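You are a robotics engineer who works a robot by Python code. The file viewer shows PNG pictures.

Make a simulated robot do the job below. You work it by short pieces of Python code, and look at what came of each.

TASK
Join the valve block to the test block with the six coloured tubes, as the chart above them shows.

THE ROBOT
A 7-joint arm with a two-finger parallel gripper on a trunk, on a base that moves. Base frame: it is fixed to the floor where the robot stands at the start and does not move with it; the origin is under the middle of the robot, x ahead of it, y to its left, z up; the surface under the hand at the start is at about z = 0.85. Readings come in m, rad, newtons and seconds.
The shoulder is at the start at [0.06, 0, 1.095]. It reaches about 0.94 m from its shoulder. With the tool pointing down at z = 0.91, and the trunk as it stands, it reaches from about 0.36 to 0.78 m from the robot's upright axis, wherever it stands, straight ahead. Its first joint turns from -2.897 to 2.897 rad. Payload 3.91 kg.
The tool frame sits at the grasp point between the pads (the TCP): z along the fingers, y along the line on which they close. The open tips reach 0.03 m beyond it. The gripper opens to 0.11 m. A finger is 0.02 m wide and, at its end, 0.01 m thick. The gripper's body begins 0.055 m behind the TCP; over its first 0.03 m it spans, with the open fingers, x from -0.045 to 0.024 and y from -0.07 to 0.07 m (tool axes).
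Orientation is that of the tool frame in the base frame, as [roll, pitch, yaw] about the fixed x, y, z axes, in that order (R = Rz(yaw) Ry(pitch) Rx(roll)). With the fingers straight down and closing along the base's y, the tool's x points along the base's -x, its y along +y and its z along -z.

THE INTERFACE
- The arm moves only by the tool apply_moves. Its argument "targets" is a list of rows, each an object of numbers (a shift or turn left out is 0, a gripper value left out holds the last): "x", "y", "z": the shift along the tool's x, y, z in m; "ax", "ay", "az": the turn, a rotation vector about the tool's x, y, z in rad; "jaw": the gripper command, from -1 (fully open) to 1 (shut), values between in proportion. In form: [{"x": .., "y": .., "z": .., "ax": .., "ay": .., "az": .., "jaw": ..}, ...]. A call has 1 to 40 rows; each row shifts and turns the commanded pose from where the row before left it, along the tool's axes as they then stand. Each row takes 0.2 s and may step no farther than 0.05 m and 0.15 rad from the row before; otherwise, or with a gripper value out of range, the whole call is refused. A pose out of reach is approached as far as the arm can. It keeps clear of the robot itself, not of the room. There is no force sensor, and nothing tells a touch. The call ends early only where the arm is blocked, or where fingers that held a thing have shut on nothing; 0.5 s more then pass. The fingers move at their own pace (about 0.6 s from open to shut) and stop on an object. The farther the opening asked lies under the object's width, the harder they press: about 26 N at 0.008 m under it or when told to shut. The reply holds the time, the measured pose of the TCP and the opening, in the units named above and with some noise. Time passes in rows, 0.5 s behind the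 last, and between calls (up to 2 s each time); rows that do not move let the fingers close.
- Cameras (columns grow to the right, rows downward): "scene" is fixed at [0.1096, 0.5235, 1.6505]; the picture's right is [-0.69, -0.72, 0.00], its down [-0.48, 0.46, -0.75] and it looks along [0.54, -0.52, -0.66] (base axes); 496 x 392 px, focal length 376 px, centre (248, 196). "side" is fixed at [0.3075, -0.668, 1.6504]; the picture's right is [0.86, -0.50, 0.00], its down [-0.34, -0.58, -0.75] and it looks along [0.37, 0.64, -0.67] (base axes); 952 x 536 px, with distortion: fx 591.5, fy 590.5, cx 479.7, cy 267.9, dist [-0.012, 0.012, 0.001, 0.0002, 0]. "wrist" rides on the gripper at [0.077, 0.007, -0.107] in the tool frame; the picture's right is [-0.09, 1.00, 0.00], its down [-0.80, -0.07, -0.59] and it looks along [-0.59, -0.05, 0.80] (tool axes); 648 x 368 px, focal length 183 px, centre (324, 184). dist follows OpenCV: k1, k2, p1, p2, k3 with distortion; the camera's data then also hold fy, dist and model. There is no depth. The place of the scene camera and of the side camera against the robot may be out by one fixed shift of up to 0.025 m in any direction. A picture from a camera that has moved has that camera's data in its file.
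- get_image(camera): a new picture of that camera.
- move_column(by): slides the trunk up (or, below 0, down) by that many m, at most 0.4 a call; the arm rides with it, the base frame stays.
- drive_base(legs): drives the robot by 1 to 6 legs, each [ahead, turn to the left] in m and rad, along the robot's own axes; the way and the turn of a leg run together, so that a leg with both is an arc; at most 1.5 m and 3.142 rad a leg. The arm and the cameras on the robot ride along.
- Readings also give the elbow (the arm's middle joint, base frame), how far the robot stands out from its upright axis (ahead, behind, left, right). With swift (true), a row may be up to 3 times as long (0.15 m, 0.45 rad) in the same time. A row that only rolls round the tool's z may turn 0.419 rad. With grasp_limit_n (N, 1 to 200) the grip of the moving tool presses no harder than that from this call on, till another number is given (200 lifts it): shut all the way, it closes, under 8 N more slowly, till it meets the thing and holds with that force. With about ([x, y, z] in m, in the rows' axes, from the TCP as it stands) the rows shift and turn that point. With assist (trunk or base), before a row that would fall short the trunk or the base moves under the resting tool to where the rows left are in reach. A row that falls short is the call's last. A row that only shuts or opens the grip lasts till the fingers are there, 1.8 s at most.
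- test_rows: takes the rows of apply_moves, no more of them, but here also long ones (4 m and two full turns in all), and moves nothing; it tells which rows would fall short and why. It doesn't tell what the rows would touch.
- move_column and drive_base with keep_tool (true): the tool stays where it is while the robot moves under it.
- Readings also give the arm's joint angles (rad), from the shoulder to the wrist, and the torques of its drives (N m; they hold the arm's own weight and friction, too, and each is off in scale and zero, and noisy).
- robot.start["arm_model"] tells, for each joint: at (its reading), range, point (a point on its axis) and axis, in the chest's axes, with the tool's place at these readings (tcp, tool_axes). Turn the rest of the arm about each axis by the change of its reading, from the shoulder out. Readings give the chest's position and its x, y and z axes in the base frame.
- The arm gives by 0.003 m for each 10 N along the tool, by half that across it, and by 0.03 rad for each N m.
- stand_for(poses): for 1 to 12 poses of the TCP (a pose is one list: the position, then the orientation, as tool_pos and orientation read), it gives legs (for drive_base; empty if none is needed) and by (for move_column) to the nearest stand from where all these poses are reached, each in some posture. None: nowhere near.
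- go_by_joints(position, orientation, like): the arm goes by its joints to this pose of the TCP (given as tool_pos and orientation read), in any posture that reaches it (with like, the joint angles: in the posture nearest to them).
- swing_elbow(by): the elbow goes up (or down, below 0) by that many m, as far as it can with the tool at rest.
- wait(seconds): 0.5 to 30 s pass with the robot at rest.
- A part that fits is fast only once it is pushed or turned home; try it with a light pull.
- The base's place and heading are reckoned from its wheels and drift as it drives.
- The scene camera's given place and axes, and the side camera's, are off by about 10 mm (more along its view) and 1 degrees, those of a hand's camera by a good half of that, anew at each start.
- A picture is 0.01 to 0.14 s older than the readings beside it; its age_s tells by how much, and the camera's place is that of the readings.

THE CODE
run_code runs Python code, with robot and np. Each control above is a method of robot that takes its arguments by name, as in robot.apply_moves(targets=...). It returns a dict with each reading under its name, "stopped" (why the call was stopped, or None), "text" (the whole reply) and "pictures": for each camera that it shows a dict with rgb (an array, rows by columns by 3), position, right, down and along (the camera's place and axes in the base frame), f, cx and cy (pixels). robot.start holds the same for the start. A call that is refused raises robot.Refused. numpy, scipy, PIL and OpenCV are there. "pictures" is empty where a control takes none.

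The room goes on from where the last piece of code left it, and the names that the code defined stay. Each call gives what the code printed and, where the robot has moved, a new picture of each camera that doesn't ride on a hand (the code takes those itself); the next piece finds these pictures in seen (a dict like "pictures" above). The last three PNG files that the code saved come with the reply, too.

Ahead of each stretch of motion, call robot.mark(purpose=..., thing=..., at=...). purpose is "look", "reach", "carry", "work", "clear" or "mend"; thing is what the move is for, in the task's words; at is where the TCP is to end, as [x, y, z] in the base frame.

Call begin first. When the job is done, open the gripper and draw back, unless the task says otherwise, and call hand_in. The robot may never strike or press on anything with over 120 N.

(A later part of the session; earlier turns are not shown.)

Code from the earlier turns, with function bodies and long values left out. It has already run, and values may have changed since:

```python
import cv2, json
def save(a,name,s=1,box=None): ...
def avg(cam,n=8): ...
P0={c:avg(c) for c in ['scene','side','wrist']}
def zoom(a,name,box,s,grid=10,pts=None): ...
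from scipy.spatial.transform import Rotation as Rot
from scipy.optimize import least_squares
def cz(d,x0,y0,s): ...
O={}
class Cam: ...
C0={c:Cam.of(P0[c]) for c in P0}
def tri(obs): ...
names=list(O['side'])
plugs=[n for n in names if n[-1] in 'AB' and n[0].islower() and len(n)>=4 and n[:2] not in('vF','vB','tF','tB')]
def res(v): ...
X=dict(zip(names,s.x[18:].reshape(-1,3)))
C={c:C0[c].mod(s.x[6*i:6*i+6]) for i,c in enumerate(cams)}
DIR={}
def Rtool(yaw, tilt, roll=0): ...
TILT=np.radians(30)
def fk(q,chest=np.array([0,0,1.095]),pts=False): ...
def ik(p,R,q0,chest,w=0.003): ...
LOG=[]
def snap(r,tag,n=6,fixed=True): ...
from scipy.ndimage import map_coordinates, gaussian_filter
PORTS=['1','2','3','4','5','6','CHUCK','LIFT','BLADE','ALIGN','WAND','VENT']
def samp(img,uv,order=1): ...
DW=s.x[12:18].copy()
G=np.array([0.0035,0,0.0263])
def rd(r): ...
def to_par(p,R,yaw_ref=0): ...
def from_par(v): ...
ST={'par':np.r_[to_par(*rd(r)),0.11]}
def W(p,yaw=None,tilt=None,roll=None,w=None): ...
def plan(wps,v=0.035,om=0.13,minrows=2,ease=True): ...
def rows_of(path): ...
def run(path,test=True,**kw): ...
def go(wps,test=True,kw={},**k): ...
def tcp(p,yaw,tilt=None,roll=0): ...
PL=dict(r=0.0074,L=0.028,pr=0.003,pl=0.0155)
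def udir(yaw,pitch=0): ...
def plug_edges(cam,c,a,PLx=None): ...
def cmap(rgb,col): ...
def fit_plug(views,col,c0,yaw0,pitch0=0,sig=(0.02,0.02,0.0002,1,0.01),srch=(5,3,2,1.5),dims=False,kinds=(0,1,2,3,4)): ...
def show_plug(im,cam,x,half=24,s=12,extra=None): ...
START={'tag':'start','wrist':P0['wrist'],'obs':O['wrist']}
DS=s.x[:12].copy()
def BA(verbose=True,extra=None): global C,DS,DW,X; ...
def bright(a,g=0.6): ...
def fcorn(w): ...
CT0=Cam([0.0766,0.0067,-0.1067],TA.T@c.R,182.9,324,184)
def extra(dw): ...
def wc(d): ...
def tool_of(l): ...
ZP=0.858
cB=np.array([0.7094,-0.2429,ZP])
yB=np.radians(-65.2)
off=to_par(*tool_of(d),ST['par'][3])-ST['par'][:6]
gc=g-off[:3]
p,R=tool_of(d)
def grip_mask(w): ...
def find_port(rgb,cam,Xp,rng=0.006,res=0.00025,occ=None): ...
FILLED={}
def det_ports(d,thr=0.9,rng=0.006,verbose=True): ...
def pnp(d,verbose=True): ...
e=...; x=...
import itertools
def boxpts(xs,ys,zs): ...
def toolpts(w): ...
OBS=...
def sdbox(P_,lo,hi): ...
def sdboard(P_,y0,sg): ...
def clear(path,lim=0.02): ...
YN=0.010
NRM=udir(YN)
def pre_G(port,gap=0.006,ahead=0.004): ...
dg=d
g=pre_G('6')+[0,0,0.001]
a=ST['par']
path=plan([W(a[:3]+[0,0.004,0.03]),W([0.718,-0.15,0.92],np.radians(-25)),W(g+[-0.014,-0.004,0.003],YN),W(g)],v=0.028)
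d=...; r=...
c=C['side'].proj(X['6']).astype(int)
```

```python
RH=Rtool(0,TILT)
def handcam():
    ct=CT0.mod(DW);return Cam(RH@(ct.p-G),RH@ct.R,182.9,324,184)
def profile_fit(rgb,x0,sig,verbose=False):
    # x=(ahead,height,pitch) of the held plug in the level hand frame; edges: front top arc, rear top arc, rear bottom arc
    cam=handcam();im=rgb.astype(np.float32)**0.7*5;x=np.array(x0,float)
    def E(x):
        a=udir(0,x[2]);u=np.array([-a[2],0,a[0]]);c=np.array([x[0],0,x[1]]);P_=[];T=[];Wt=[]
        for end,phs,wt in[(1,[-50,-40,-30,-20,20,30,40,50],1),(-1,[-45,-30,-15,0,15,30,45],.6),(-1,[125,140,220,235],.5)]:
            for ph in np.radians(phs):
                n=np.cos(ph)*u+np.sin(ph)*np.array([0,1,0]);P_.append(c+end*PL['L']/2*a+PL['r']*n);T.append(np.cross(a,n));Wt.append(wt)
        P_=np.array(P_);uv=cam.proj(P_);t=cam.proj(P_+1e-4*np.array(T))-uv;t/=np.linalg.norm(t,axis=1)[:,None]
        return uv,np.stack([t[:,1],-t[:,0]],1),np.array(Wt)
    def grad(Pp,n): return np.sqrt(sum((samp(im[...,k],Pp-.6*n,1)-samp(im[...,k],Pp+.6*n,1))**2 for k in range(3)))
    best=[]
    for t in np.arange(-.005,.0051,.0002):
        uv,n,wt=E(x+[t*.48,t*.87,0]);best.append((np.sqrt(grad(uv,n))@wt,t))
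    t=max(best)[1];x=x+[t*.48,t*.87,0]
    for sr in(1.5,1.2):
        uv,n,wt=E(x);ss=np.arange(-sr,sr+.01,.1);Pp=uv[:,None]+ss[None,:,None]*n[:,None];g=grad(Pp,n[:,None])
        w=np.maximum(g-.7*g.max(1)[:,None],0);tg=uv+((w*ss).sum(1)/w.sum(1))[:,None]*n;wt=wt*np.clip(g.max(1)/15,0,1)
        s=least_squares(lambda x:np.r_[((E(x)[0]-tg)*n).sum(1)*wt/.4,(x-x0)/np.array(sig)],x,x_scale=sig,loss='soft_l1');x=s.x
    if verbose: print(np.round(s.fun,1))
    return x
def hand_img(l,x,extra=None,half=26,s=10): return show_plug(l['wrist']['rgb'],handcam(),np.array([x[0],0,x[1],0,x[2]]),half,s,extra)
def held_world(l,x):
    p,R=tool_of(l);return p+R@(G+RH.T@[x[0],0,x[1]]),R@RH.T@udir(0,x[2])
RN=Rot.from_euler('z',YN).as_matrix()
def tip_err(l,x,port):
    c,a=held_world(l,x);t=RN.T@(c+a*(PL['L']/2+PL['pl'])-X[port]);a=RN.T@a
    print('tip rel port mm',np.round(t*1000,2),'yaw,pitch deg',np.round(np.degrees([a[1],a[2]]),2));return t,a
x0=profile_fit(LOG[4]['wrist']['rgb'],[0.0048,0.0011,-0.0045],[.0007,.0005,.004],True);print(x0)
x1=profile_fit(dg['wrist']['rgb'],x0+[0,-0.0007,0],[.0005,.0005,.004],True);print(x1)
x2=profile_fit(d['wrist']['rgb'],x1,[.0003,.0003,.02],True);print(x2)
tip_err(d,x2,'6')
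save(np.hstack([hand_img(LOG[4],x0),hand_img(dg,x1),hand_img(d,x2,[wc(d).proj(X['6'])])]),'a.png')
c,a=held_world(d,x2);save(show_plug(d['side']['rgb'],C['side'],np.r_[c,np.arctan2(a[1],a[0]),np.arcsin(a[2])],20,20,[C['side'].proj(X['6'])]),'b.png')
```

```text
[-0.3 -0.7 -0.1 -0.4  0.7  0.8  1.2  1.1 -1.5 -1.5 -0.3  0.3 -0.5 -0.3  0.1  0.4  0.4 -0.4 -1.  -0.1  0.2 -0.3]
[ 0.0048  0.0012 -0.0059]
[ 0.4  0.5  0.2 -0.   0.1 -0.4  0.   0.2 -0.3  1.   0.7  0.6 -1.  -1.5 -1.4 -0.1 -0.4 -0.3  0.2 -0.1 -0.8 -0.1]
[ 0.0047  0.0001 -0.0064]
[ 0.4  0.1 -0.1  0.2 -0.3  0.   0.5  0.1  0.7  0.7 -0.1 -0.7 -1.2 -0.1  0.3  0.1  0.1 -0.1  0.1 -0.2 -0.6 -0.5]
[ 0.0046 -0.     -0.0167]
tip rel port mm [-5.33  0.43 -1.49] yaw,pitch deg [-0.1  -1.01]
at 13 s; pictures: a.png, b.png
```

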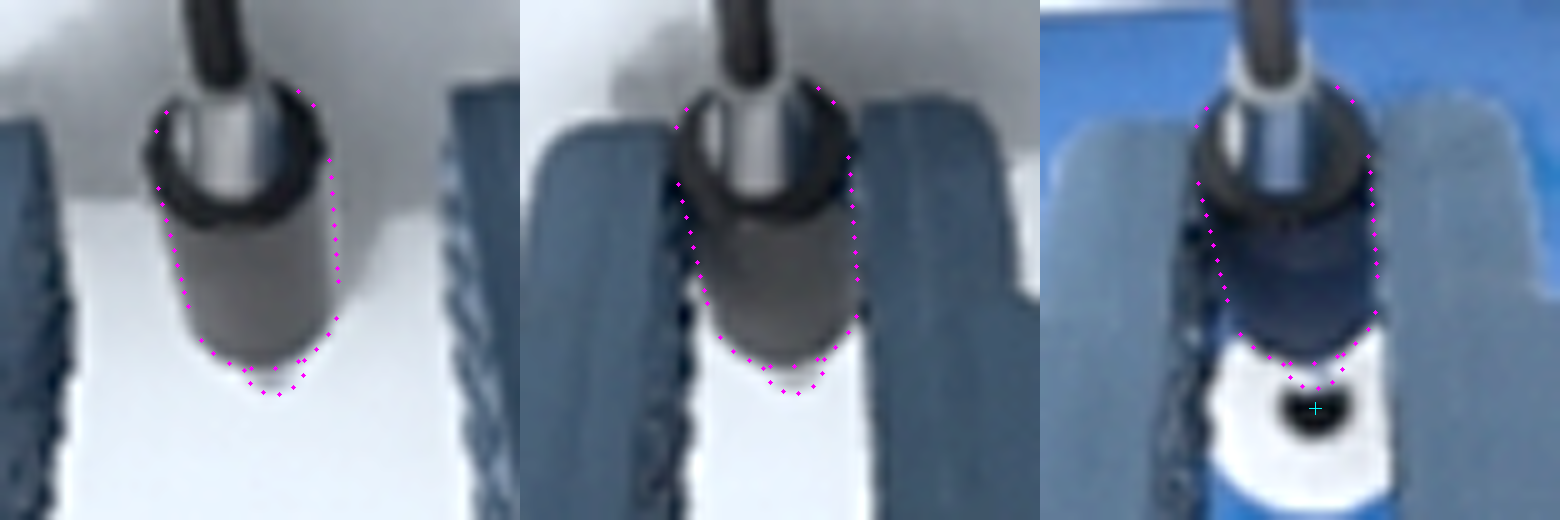

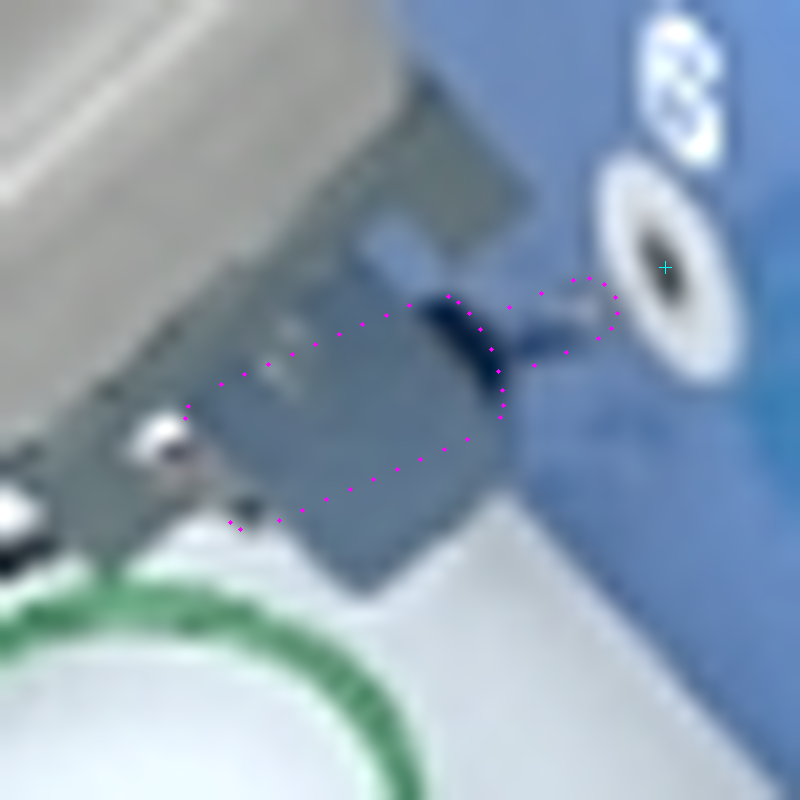

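```python
def jac(q):
    p,R=fk(q);g=p+R@G;J=[]
    for i in range(7):
        q2=np.array(q,float);q2[i]+=1e-5;p2,R2=fk(q2);J.append((p2+R2@G-g)/1e-5)
    return np.array(J).T
def force(r,r0):
    return np.linalg.lstsq(jac(r['joint angles']).T,np.array(r['joint torques'])-r0['joint torques'],rcond=None)[0]
def look(r,tag,x,port,fixed=True):
    l=snap(r,tag,fixed=fixed);det_ports(l,verbose=False);l['obs'].pop(port,None);pnp(l)
    l['x']=profile_fit(l['wrist']['rgb'],x,[.001,.0003,.03]);print('in hand',l['x']);l['t'],l['a']=tip_err(l,l['x'],port)
    l['lag']=RN.T@(to_par(*tool_of(l))[:3]-ST['par'][:3]);print('actual-cmd mm',np.round(l['lag']*1000,1))
    return l
def views(Ls,port,name='a.png'):
    top=[hand_img(l,l['x'],[wc(l).proj(X[port])],25,9) for l in Ls];bot=[]
    for l in Ls:
        c,a=held_world(l,l['x']);bot.append(show_plug(l['side']['rgb'],C['side'],np.r_[c,np.arctan2(a[1],a[0]),np.arcsin(a[2])],25,9,[C['side'].proj(X[port])]))
    save(np.vstack([np.hstack(top),np.hstack(bot)]),name)
def shifted(dv,base=None,w=None):
    a=(ST['par'] if base is None else base).copy();a[:3]+=RN@np.array(dv)
    if w is not None:a[6]=w
    return a
d['x']=x2;dp=d
robot.mark(purpose='work',thing='black tube into valve block port 6',at=tcp(X['6']-0.017*NRM,YN))
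r=run([shifted([0.002,-0.0004,0.0014]),shifted([0.006,-0.0004,0.0014]),shifted([0.011,-0.0004,0.0014])])
d=look(r,'in6a',x2,'6');print(force(r,dp['r']));views([dp,d],'6')
```

```text
t 13.5 rows 3 stop None G [ 0.7563 -0.0676  0.9018] err mm/mrad [-2.  -0.7 -0.9  0.8 -2.6 -1.4] w 0.0125 
   q [0.489, 0.365, 0.394, 1.998, -0.201, 0.291, 0.017] tau [2.02, -17.11, 0.53, -10.63, -0.1, -1.62, -0.09] chest [0.1478, -0.0003, 0.9752]
pnp 7 e [ 0.5  0.8  1.2 -0.3  0.8  1.4] rms 0.2 G [ 0.7567 -0.0662  0.9014  0.01    0.5192 -0.0011]
in hand [ 0.005  -0.     -0.0073]
tip rel port mm [4.43 0.33 0.62] yaw,pitch deg [-0.   -0.67]
actual-cmd mm [-1.6  0.7 -1.4]
[ 6.8677 -2.8382 -1.3037]
at 14 s; pictures: scene, side, a.png
```

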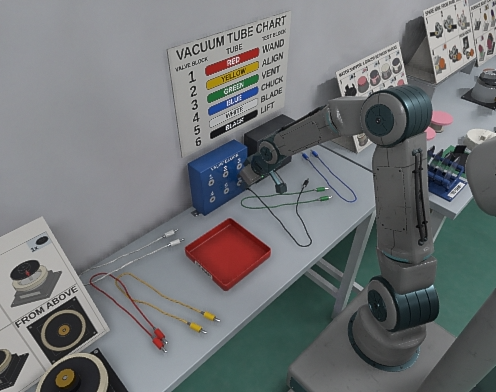

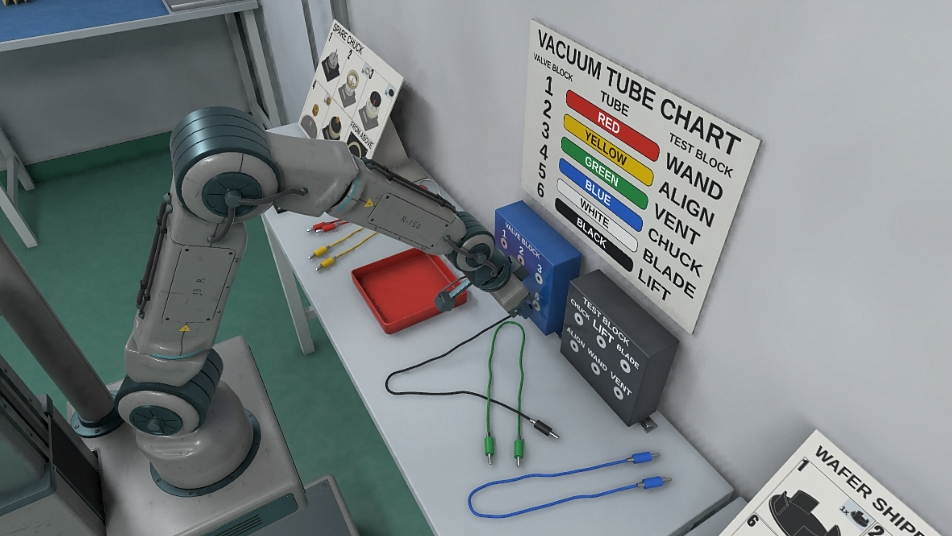

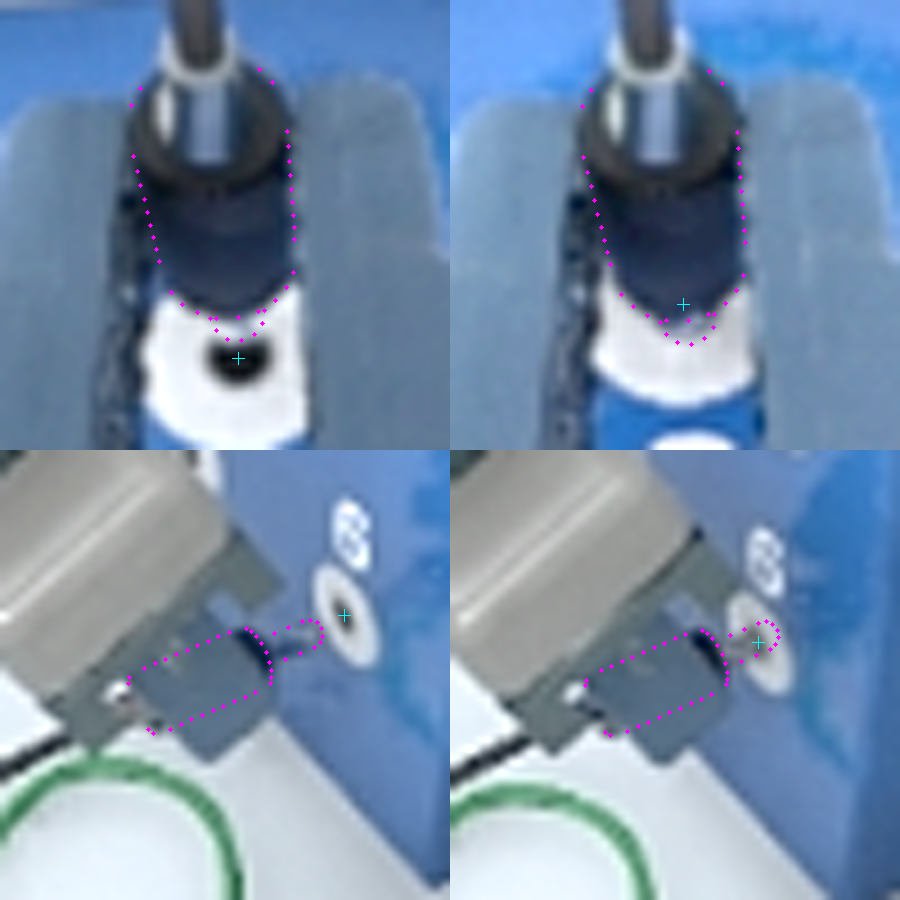

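```python
d1=d
r=run([shifted([s_,-0.0002,-0.0005]) for s_ in (0.005,0.010,0.0141)])
d=look(r,'in6b',d1['x'],'6');print(force(r,dp['r']));views([d1,d],'6')
```

```text
t 14.4 rows 3 stop None G [ 0.7674 -0.0667  0.9011] err mm/mrad [-5.   0.2 -1.2 -0.2 -8.6 -1.4] w 0.0125 
   q [0.464, 0.391, 0.379, 1.955, -0.211, 0.316, 0.028] tau [0.87, -17.85, 0.87, -14.0, -0.35, -3.94, -0.04] chest [0.148, -0.0002, 0.9739]
pnp 7 e [-0.6  1.   0.6 -0.5  0.1  0.8] rms 0.13 G [ 0.7677 -0.0663  0.9012  0.0098  0.5136 -0.0005]
in hand [ 0.0051 -0.0001 -0.0053]
tip rel port mm [15.5   0.11  0.24] yaw,pitch deg [-0.01 -0.88]
actual-cmd mm [-4.7  0.7 -1.1]
[15.9046 -2.5686 -1.268 ]
at 15 s; pictures: scene, side, a.png
```

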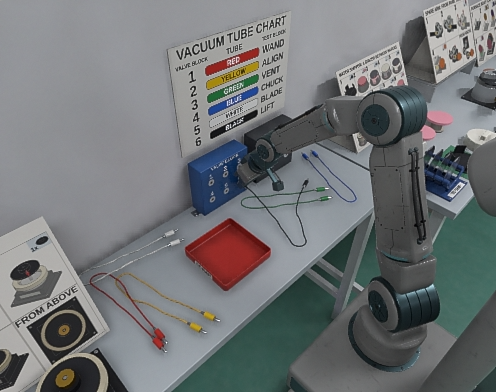

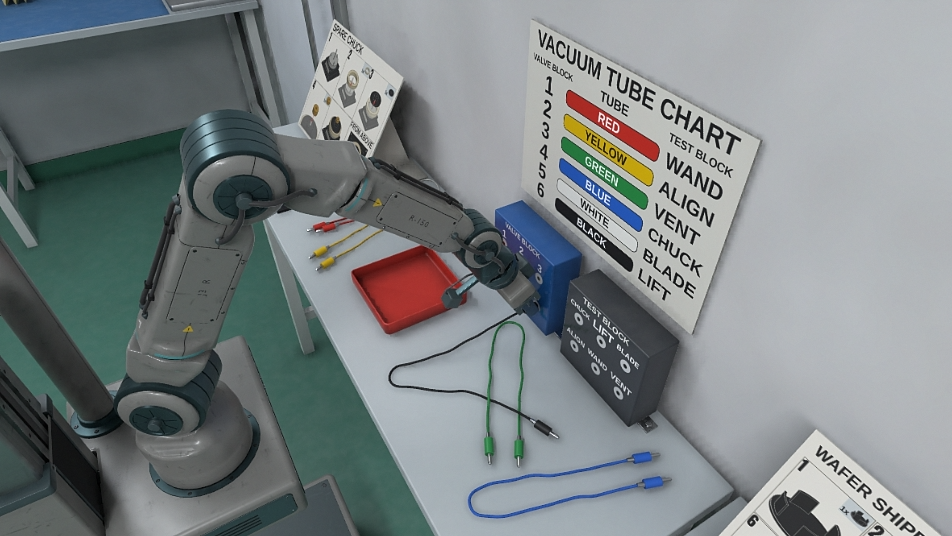

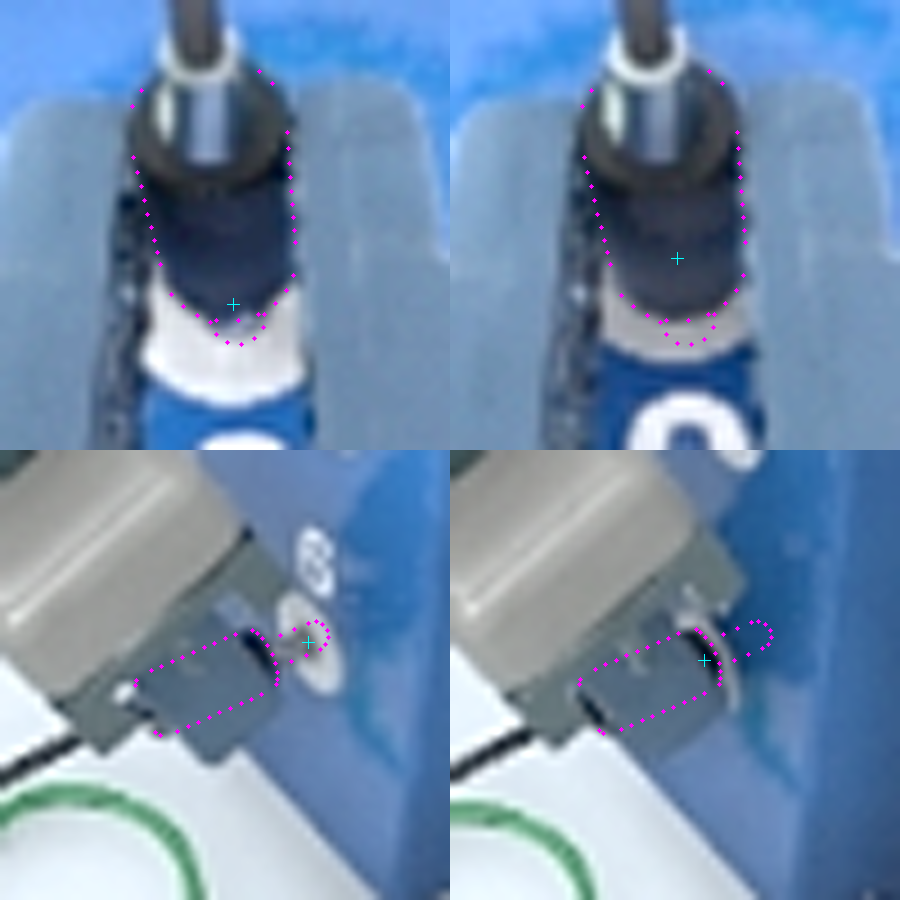

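```python
d2=d
r=run([shifted([-0.004,0,0]),shifted([-0.006,0,0])])
d=look(r,'pull6',d2['x'],'6');print(force(r,dp['r']));views([d2,d],'6')
```

```text
t 15.4 rows 2 stop None G [ 0.7674 -0.0668  0.9008] err mm/mrad [ 1.   0.2 -1.5  2.4  2.4  1.4] w 0.0125 
   q [0.478, 0.386, 0.387, 1.969, -0.204, 0.298, 0.017] tau [2.02, -17.19, -0.4, -9.08, -0.22, -0.74, -0.04] chest [0.1502, -0.0001, 0.9744]
pnp 7 e [ 0.3  1.8  0.5 -1.1  0.   0. ] rms 0.19 G [ 0.7676 -0.0664  0.9009  0.0129  0.5232  0.0008]
in hand [ 0.0052 -0.0001 -0.0039]
tip rel port mm [15.59  0.08  0.3 ] yaw,pitch deg [ 0.17 -0.25]
actual-cmd mm [ 1.3  0.6 -1.3]
[ 2.4078 -3.0974 -0.7116]
at 15 s; pictures: scene, side, a.png
```

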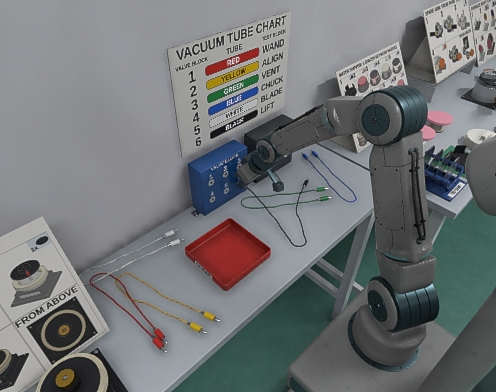

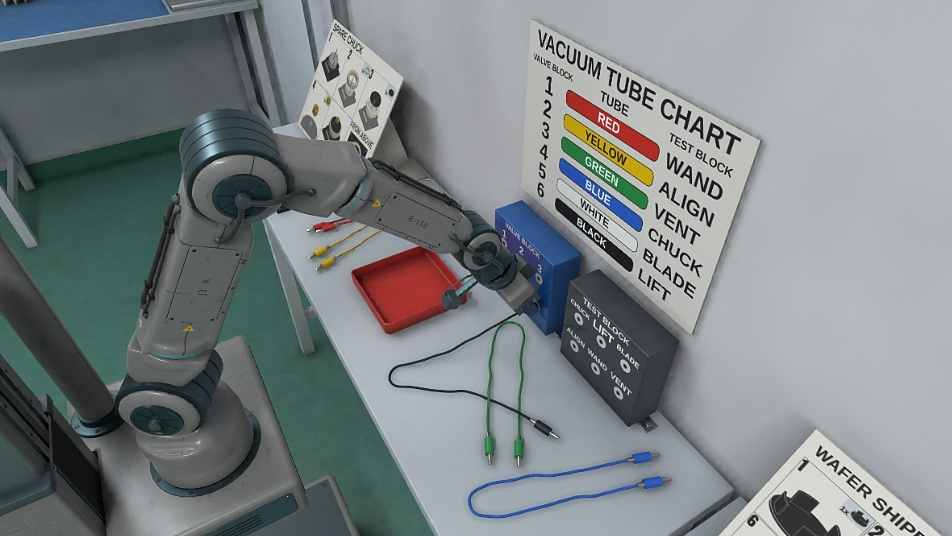

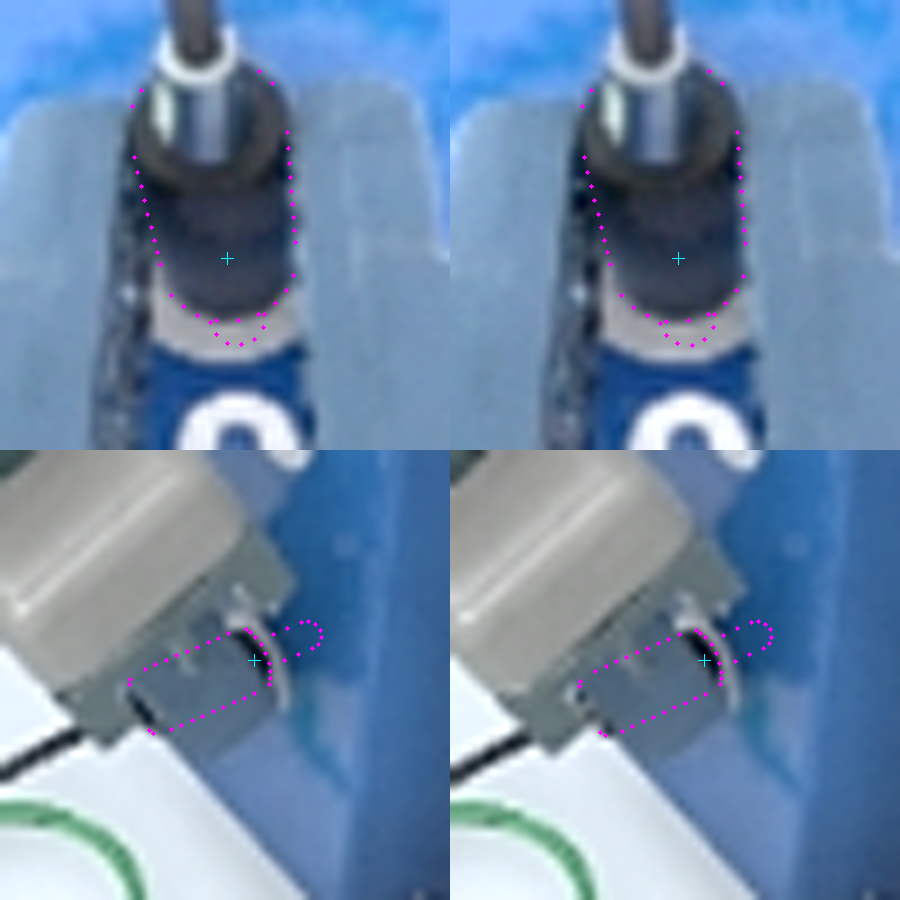

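```python
d3=d
r=run([shifted([-0.0011,0,0])])
d=look(r,'pull6b',d2['x'],'6',fixed=False);print(force(r,dp['r']))
```

```text
t 15.6 rows 1 stop None G [ 0.7674 -0.0668  0.9008] err mm/mrad [ 2.1  0.2 -1.5  2.4  2.4  1.4] w 0.0125 
   q [0.478, 0.386, 0.387, 1.969, -0.204, 0.298, 0.017] tau [1.61, -18.04, -0.4, -7.52, -0.32, -0.34, -0.04] chest [0.1502, -0.0001, 0.9744]
pnp 7 e [ 0.2  1.7  0.6 -0.6  0.7  0.2] rms 0.16 G [ 0.7677 -0.0664  0.9009  0.0133  0.5233  0.0015]
in hand [ 0.0052 -0.0001 -0.0057]
tip rel port mm [15.62  0.11  0.24] yaw,pitch deg [ 0.19 -0.34]
actual-cmd mm [ 2.4  0.6 -1.4]
[-2.723  -2.1618  1.4112]
at 16 s; pictures: scene, side
```

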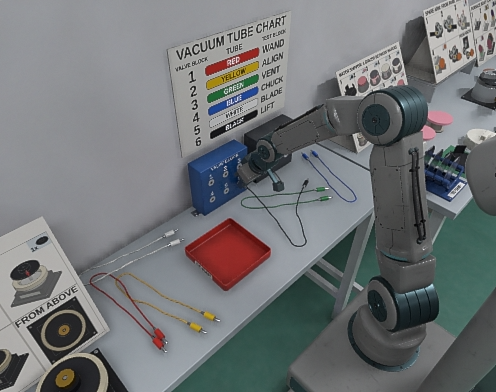

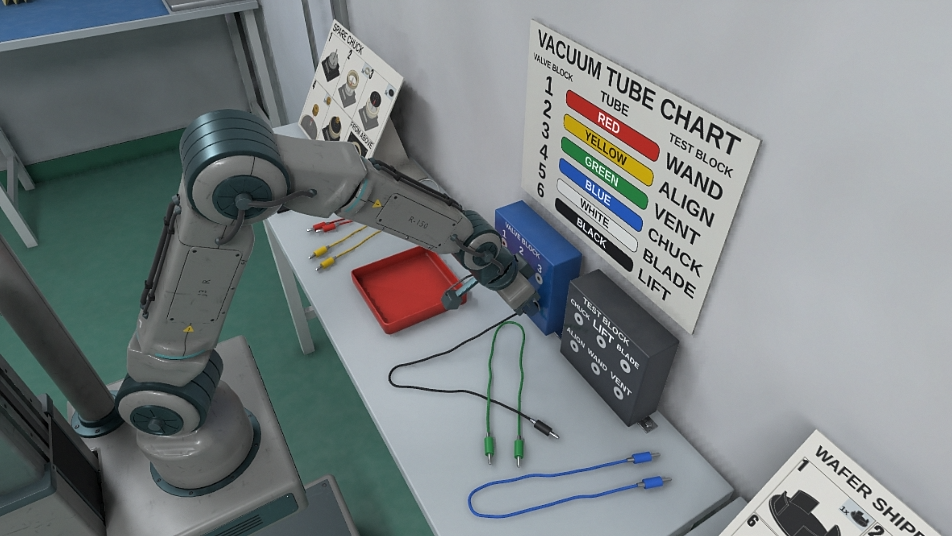

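```python
for l in LOG[6:]:
    if l['tag'] not in('pre6','in6b'): l['noBA']=True
LOG_all=LOG;LOG=[l for l in LOG_all if not l.get('noBA')]
import inspect
def BA(verbose=True):
    global X,DW,DS,C
    V=[START]+[l for l in LOG if len(l.get('obs',{}))>=3 and l.get('ba')];nv=len(V);cm0=[Cam.of(l['wrist']) for l in V]
    idx={n:i for i,n in enumerate(names)}
    OB=[([idx[n] for n in o],np.array(list(o.values())),np.array([0.12 if n in PORTS else 0.3 for n in o])[:,None]) for o in [O['scene'],O['side']]+[{k:v for k,v in l['obs'].items() if k in idx} for l in V]]
    def res(v,split=False):
        r=[];XX=v[18+6*nv:].reshape(-1,3);Xd=dict(zip(names,XX))
        for i,c in enumerate(['scene','side']):
            d=v[6*i:6*i+6];ii,uv,sg=OB[i];r+=[((C0[c].mod(d).proj(XX[ii])-uv)/sg).ravel()]
        for k in range(nv):
            e=v[18+6*k:24+6*k];ii,uv,sg=OB[2+k];r+=[((cm0[k].mod(e).mod(v[12:18]).proj(XX[ii])-uv)/sg).ravel()]
        if split: return r
        r=[np.sign(e)*np.sqrt(8*(np.sqrt(1+e*e/4)-1)) for e in r]
        r+=[v[:18]/np.array(([0.018]*3+[0.015]*3)*2+[0.007]*3+[0.008]*3)]
        r+=[v[18:18+6*nv]/np.array([0.002]*3+[0.004]*3+([0.001]*3+[0.0013]*3)*(nv-1))]
        zp=np.array([Xd[n][2] for n in plugs]);r+=[(zp-zp.mean())/0.0004]
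        r+=[np.ravel([(Xd[a][:2]-Xd[b][:2])/0.0001 for a,b in [('1','4'),('2','5'),('3','6'),('CHUCK','ALIGN'),('LIFT','WAND'),('BLADE','VENT')]])]
        for row in (['1','2','3','CHUCK','LIFT','BLADE'],['4','5','6','ALIGN','WAND','VENT']):
            z=np.array([Xd[n] for n in row]);r+=[(z[:,2]-z[:,2].mean())/0.00015,(z[0]+z[2]-2*z[1])/0.0001,(z[3]+z[5]-2*z[4])/0.0001]
        r+=[extra(v[12:18])]
        return np.concatenate(r)
    s=least_squares(res,np.r_[DS,DW,np.ravel([l.get('e',np.zeros(6)) for l in V]),np.ravel([X[n] for n in names])],x_scale=0.001)
    v=s.x;DS=v[:12];DW=v[12:18];X.update(dict(zip(names,v[18+6*nv:].reshape(-1,3))))
    for k,l in enumerate(V): l['e']=v[18+6*k:24+6*k]
    C={c:C0[c].mod(DS[6*i:6*i+6]) for i,c in enumerate(['scene','side'])}
    print('cost',s.cost,'DW',DW,[round(float(np.sqrt(np.mean(e**2))),2) for e in res(v,True)])
    if verbose:
        for n in PORTS+plugs+['vFBL','tFBR','vBTL']: print(n,X[n])
for l in LOG: l['ba']=True
BA()
CT=CT0.mod(DW)
print('rail',[CT.hit(np.array(p)/4+[110,130],-0.055) for p in [(216,448),(1500,385)]])
xr=CT.hit(np.array([216,448])/4+[110,130],-0.055)[0]
print([CT.hit(np.array(p)/4+[110,130],xr,0) for p in [(37,673),(1715,622)]],[CT.hit(np.array(p)/2,0.02,0) for p in [(140,735),(1205,735)]])
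print('table back edge',[C['side'].hit(np.array(p)/2,0.8515) for p in [(1468,978),(985,478),(850,345)]],[wc(dp).hit(np.array(p)/2,0.8515) for p in [(1000,313),(1280,293)]])
print('chart',tri([(C['scene'],(546/3,471/3)),(C['side'],(1043/2,372/2))]))
print('board L',tri([(C['scene'],(128/3,650/3)),(C['side'],(808/2,156/2))]),C['scene'].hit((328/3,990/3),0.853))
print('tray',[C['side'].hit(np.array(p)/2,0.878) for p in [(703,543),(857,488),(936,583),(776,655)]],tri([(C['scene'],(689/3,654/3)),(C['side'],(936/2,581/2))]))
for n in ['whiteA','whiteB','redA','redB','yellowA','yellowB']:
    vs=[(P0['side']['rgb'],C['side']),(P0['scene']['rgb'],C['scene']),(LOG[0]['wrist']['rgb'],wc(LOG[0]))]+([(l['wrist']['rgb'],wc(l)) for l in [LOG[1]]] if n[0]=='w' else [(START['wrist']['rgb'],wc(START))])
    x,e=fit_plug(vs,n[:-1],X[n],DIR[n],srch=(2,1.5,1),kinds=(0,1,2));print(n,x[:3],np.degrees(x[3]),e)
```

```text
cost 105.16878478357887 DW [ 0.0006 -0.004   0.0106 -0.0055 -0.004  -0.0067] [0.72, 0.71, 0.75, 1.04, 1.25, 0.45, 0.42, 0.35, 0.15, 0.11]
1 [0.7846 0.044  0.9645]
2 [ 0.785  -0.011   0.9646]
3 [ 0.7855 -0.066   0.9646]
4 [0.7845 0.044  0.8995]
5 [ 0.7851 -0.011   0.8995]
6 [ 0.7856 -0.0661  0.8996]
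CHUCK [ 0.7866 -0.1759  0.9646]
LIFT [ 0.7871 -0.2309  0.9646]
BLADE [ 0.7877 -0.2859  0.9646]
ALIGN [ 0.7866 -0.1759  0.8996]
WAND [ 0.7871 -0.231   0.8996]
VENT [ 0.7877 -0.286   0.8996]
greenA [ 0.5832 -0.243   0.8572]
greenB [ 0.6185 -0.2689  0.8573]
blackA [ 0.6711 -0.2571  0.8572]
blackB [ 0.7089 -0.2428  0.8572]
blueA [ 0.7683 -0.3726  0.857 ]
blueB [ 0.7551 -0.4102  0.8572]
yellowA [0.5143 0.281  0.8572]
yellowB [0.5134 0.322  0.8572]
redA [0.5563 0.3915 0.8572]
redB [0.5402 0.4063 0.8572]
whiteA [0.7553 0.206  0.8572]
whiteB [0.7941 0.1984 0.8574]
vFBL [0.7854 0.0773 0.8515]
tFBR [ 0.79   -0.3203  0.8512]
vBTL [0.8427 0.0782 1.0184]
rail [array([ 0.0211, -0.0571, -0.055 ]), array([ 0.0211,  0.0563, -0.055 ])]
[array([ 0.0211, -0.0565, -0.0739]), array([ 0.0211,  0.0565, -0.074 ])] [array([ 0.02  , -0.0559, -0.0879]), array([ 0.02  ,  0.0559, -0.0885])]
table back edge [array([ 0.8515, -0.4745,  0.8515]), array([0.8466, 0.1837, 0.8515]), array([0.8377, 0.491 , 0.8515])] [array([0.844 , 0.1574, 0.8515]), array([0.8412, 0.3206, 0.8515])]
chart [0.8485 0.0892 1.0426]
board L [0.7944 0.4689 1.1134] [0.6464 0.4687 0.853 ]
tray [array([0.5408, 0.2074, 0.878 ]), array([0.7076, 0.2077, 0.878 ]), array([0.7089, 0.0452, 0.878 ]), array([0.5429, 0.0365, 0.878 ])] [0.7083 0.0458 0.8791]
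whiteA [0.755  0.2073 0.8573] -102.91775005844707 0.2563737731034268
whiteB [0.7938 0.1995 0.8574] -96.33226759232878 0.20023123179110847
redA [0.5556 0.3921 0.8571] 178.59574011884217 0.30210241750649697
redB [0.5398 0.4052 0.8569] -180.36358928553307 0.3281505577467051
yellowA [0.5131 0.2808 0.857 ] -160.7091508793559 0.3305913509320177
yellowB [0.5125 0.3214 0.8568] -163.13156262421032 0.295526645852092
at 16 s; pictures: none, as the robot has not moved
```

```python
ZP=0.8572;OBS['wall']=([.845,-1,0],[2,1,2])
_tp=toolpts
def toolpts(w):
    T=_tp(w);T['body'][:,1]=np.clip(T['body'][:,1],-.059,.059);return T
CH=np.array([0.1482,-0.0005,0.9752]);FKO=np.zeros(13)
def fk2(q,o=None):
    o=FKO if o is None else o
    p,R=fk(np.array(q)+o[6:],np.zeros(3));B=Rot.from_rotvec(o[3:6]).as_matrix();return B@p+CH+o[:3],B@R
def pdiff(A,B): return np.r_[A[0]-B[0],Rot.from_matrix(A[1]@B[1].T).as_rotvec()]
def fit_fk():
    global FKO
    V=[l for l in LOG[1:] if len(l.get('obs',{}))>=4 and 'e' in l];T=[tool_of(l) for l in V]
    f=lambda o:np.r_[np.ravel([pdiff(fk2(l['r']['joint angles'],o),t)/np.array([.0007]*3+[.0015]*3) for l,t in zip(V,T)]),o/np.array([.003]*3+[.001,.001,.005]+[.001]*7)]
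    s=least_squares(f,FKO,x_scale=.001);FKO=s.x
    print('fk',FKO,'sd',np.std([pdiff(fk2(l['r']['joint angles']),t) for l,t in zip(V,T)],0)*1000)
    D=np.array([pdiff(rd(l['r']),t) for l,t in zip(V,T)])*1000;print('reading',D.mean(0),D.std(0))
fit_fk()
def pnp(d,verbose=True):
    c0=Cam.of(d['wrist']);o=d.get('obs',{});ct=CT0.mod(DW)
    XX=np.array([X[n] for n in o]).reshape(-1,3);uv=np.array(list(o.values())).reshape(-1,2);sg=np.array([0.2 if n in PORTS else 0.4 for n in o])[:,None]
    F=fk2(d['r']['joint angles']);Rd=rd(d['r'])
    def f(e):
        c=c0.mod(e).mod(DW);R=c.R@ct.R.T;T=(c.p-R@ct.p,R)
        return np.r_[((c.proj(XX)-uv)/sg).ravel(),e/np.array([0.0012]*3+[0.0013]*3),pdiff(F,T)/np.array([.0009]*3+[.0015]*3),pdiff(Rd,T)/np.array([.001]*3+[.0013]*3)]
    s=least_squares(f,np.zeros(6),x_scale=.001,loss='soft_l1',f_scale=2);d['e']=s.x
    d['cmd']=d.get('cmd',ST['par'].copy());d['G']=to_par(*tool_of(d),d['cmd'][3]);d['off']=d['G']-d['cmd'][:6]
    if verbose: print('pnp',len(o),'rms',round(float(np.sqrt(np.mean(s.fun[:-18]**2))),2) if len(o) else '-','G',d['G'][:3],'off',np.round(d['off']*1000,1))
def hover_G(c,yaw,h=0.035,ahead=0.004): return np.array([c[0],c[1],ZP+0.003+h])-ahead*udir(yaw)
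def release(port,col,w=0.03):
    robot.mark(purpose='clear',thing=col+' tube',at=tcp(ST['par'][:3],YN))
    a=ST['par'].copy();a[6]=w;r=run([a],test=False)
    if r['width']<w-0.004: r=run([a],test=False)
    FILLED[port]=col;return r
cW=np.array([0.755,0.207,ZP]);yW=np.radians(-101)
r=release('6','black');dr=snap(r,'rel6');det_ports(dr,verbose=False);pnp(dr)
robot.mark(purpose='reach',thing='white tube',at=tcp(cW,yW))
a=ST['par']
path=plan([W(a[:3]+[-0.017,0,0.025]),W([0.715,0.04,0.945],np.radians(-45)),W([0.735,0.18,0.93],np.radians(-92)),W(hover_G(cW,yW),yW)],v=0.035,om=0.14);clear(path)
r=run(path);d=snap(r,'hovWhiteA');pnp(d)
save(bright(d['wrist']['rgb']),'a.png',2)
c=C['side'].proj(X['6']).astype(int);zoom(d['side'],'c.png',(c[0]-70,c[1]-50,c[0]+40,c[1]+60),9);
```

```text
fk [ 0.001   0.0004 -0.0006  0.0001  0.0002  0.0039 -0.0002  0.     -0.0002  0.      0.0003  0.0003  0.0003] sd [0.5287 0.6112 0.4182 1.1173 1.2595 0.7099]
reading [ 0.3034  0.073   0.543  -0.1689 -0.9392 -0.4757] [0.4482 0.6594 0.7262 1.2354 0.5496 0.9949]
t 16.2 rows 1 stop None G [ 0.7646 -0.0691  0.8999] err mm/mrad [-0.7 -2.  -2.4  1.4  3.4  1.4] w 0.0297 
   q [0.483, 0.384, 0.391, 1.972, -0.202, 0.295, 0.012] tau [0.63, -18.13, 1.28, -8.23, -0.16, -0.58, -0.07] chest [0.15, -0.0002, 0.9744]
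pnp 7 rms 0.07 G [ 0.7657 -0.0682  0.9001] off [ 0.4 -1.2 -2.1  2.   2.   1.3]
clear mm {'finger-valve': 5.9, 'finger-plug6': 7.4, 'body-valve': 18.2, 'wrist-wall': 8.9, 'body-wall': 15.4}
t 20.3 rows 16 stop None G [0.756  0.2099 0.8933] err mm/mrad [ 0.3 -1.  -1.9 -1.5 -3.6  2.2] w 0.0297 
   q [-0.529, 0.864, -0.04, 1.094, -0.363, 1.534, 2.344] tau [0.78, -28.04, -0.9, -8.44, -0.66, 0.5, -0.11] chest [0.15, -0.0001, 0.9748]
pnp 0 rms - G [0.7564 0.2103 0.8933] off [ 0.7 -0.7 -1.9 -0.2 -3.   1.7]
at 20 s; pictures: scene, side, a.png, c.png
```

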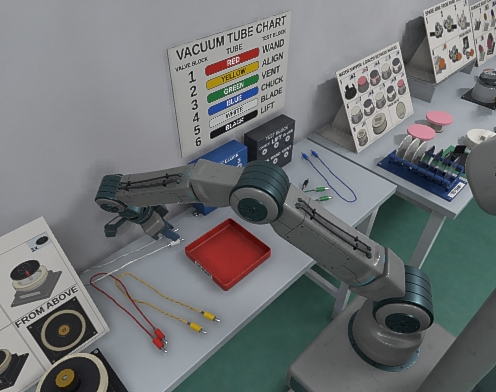

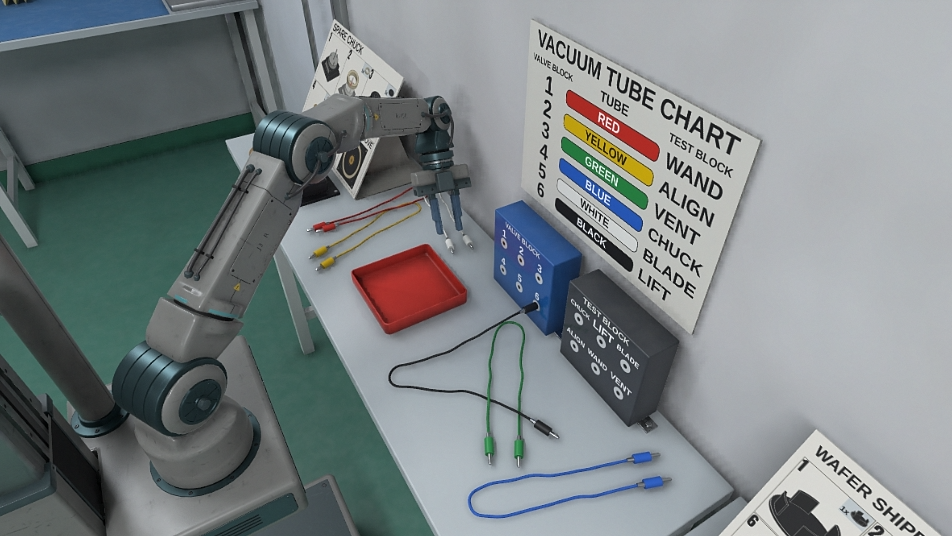

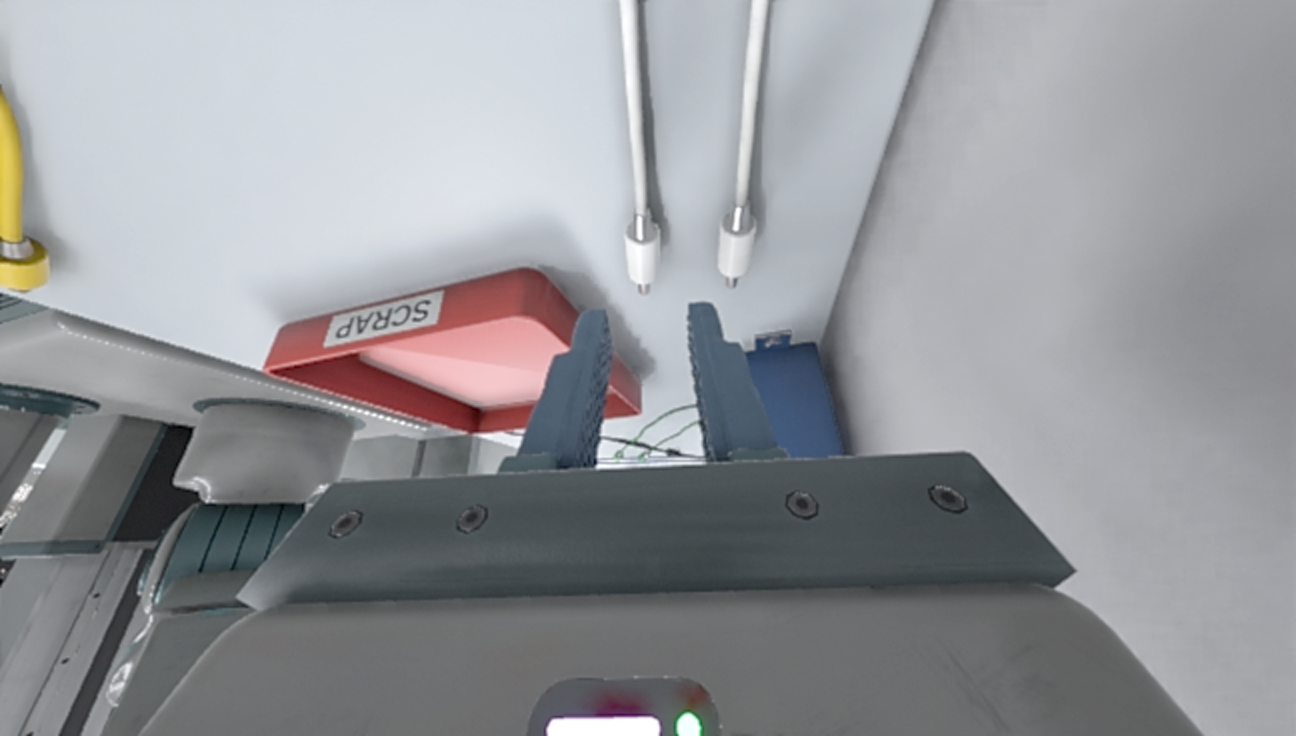

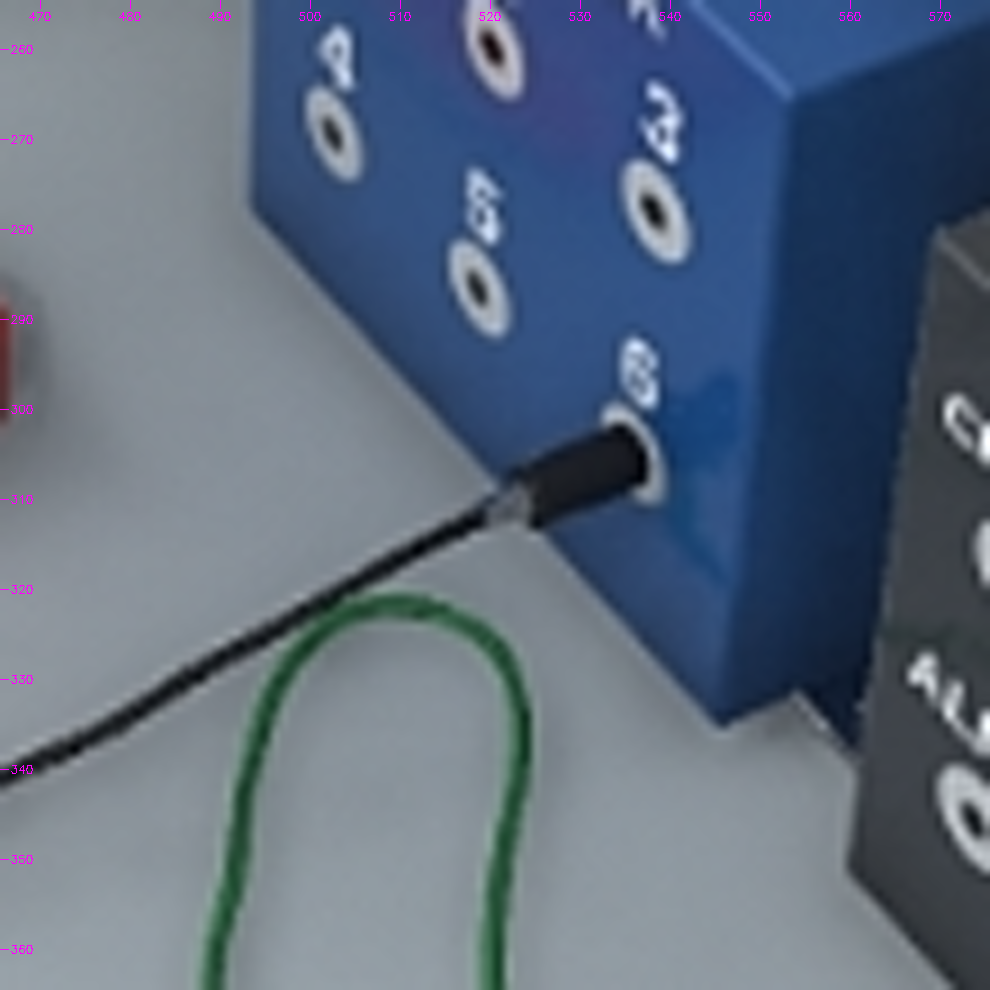

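```python
def locate(l,col,c0,yaw0,srch=(5,3,2,1.5),name='a.png',zs=0.0003):
    x,e=fit_plug([(l['wrist']['rgb'],wc(l))],col,[c0[0],c0[1],ZP],yaw0,sig=(.02,.02,zs,1,.005),srch=srch,kinds=(0,1,2))
    print(col,x[:3],'yaw',round(np.degrees(x[3]),1),'rms',round(e,2))
    if name: save(show_plug(l['wrist']['rgb'],wc(l),x,40,8),name)
    return x
def seated(l,port,cam='side'):
    cm=wc(l) if cam=='wrist' else C[cam]
    c0=X[port]-PL['L']/2*NRM;x,e=fit_plug([(l[cam]['rgb'],cm)],FILLED[port],c0,YN,sig=(.01,.0003,.0003,.02,.02),srch=(2,1.5,1),kinds=(0,1,2))
    print(port,FILLED[port],'gap mm',round((c0-x[:3])@NRM*1000,2),'rms',round(e,2));return x
xw=locate(d,'white',cW,yW);xwB=locate(d,'white',X['whiteB'],np.radians(-98),name='b.png');seated(d,'6')
print([wc(d).hit(np.array(p)/2,0.851) for p in [(935,2),(880,170),(825,335)]])
```

```text
white [0.755  0.2077 0.8573] yaw -109.1 rms 0.51
white [0.7936 0.2004 0.8576] yaw -98.7 rms 0.38
6 black gap mm 0.39 rms 0.13
[array([0.8452, 0.2643, 0.851 ]), array([0.846 , 0.2166, 0.851 ]), array([0.8475, 0.0865, 0.851 ])]
at 20 s; pictures: a.png, b.png
```

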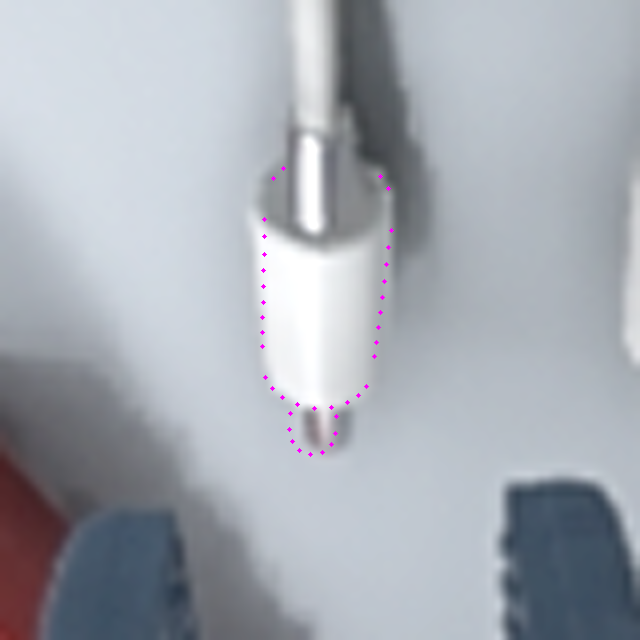

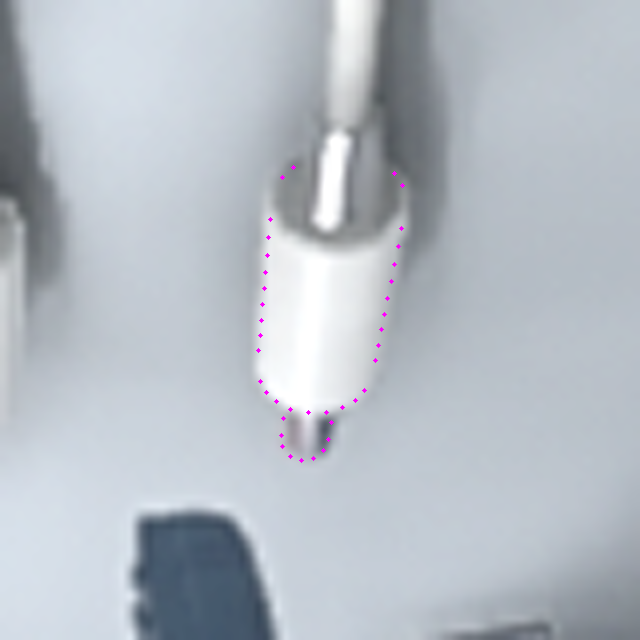

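```python
def grasp(l,c,yaw,tag,ahead=0.004,dz=0.0008,roll=0):
    g=np.array([c[0],c[1],ZP+dz])-ahead*udir(yaw);off=l['off'][:3].copy();off[2]-=0.0004;gc=g-off
    h=ST['par'][2]-gc[2]
    path=list(plan([W(gc+[0,0,h*0.45],yaw,TILT,roll),W(gc)],v=0.02));a=path[-1].copy();b=a.copy();b[6]=0;clear(path)
    r=run(path+[a,b]);dg=snap(r,tag,fixed=False);det_ports(dg,verbose=False);pnp(dg)
    p,R=tool_of(dg);h=RH@(R.T@(np.array([c[0],c[1],ZP])-p)-G);pit=np.arcsin((RH@R.T@udir(yaw))[2])
    dg['x']=profile_fit(dg['wrist']['rgb'],[h[0],h[2],pit],[.001,.0007,.006]);print('prior',h,'in hand',dg['x'])
    return dg
dg=grasp(d,[0.7552,0.2077],np.radians(-102.5),'gripWhiteA')
save(hand_img(dg,dg['x'],None,30,12),'a.png')
```

```text
clear mm {'body-wall': 14.0, 'wrist-wall': 6.7, 'finger-tray': 14.8, 'finger-table': 2.9}
t 22.7 rows 6 stop None G [0.7559 0.2114 0.8584] err mm/mrad [ 0.5 -0.9 -2.  -0.8  0.4  1.4] w 0.0126 
   q [-0.534, 0.909, -0.049, 1.112, -0.349, 1.485, 2.388] tau [0.55, -27.93, -0.81, -8.13, -0.46, 0.52, -0.09] chest [0.1499, -0.0001, 0.9748]
pnp 0 rms - G [0.7559 0.2117 0.8582] off [ 0.5 -0.5 -2.1 -1.1 -1.   1.6]
prior [ 0.0041  0.0002 -0.001 ] in hand [ 0.0041 -0.0005  0.0035]
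at 23 s; pictures: scene, side, a.png
```

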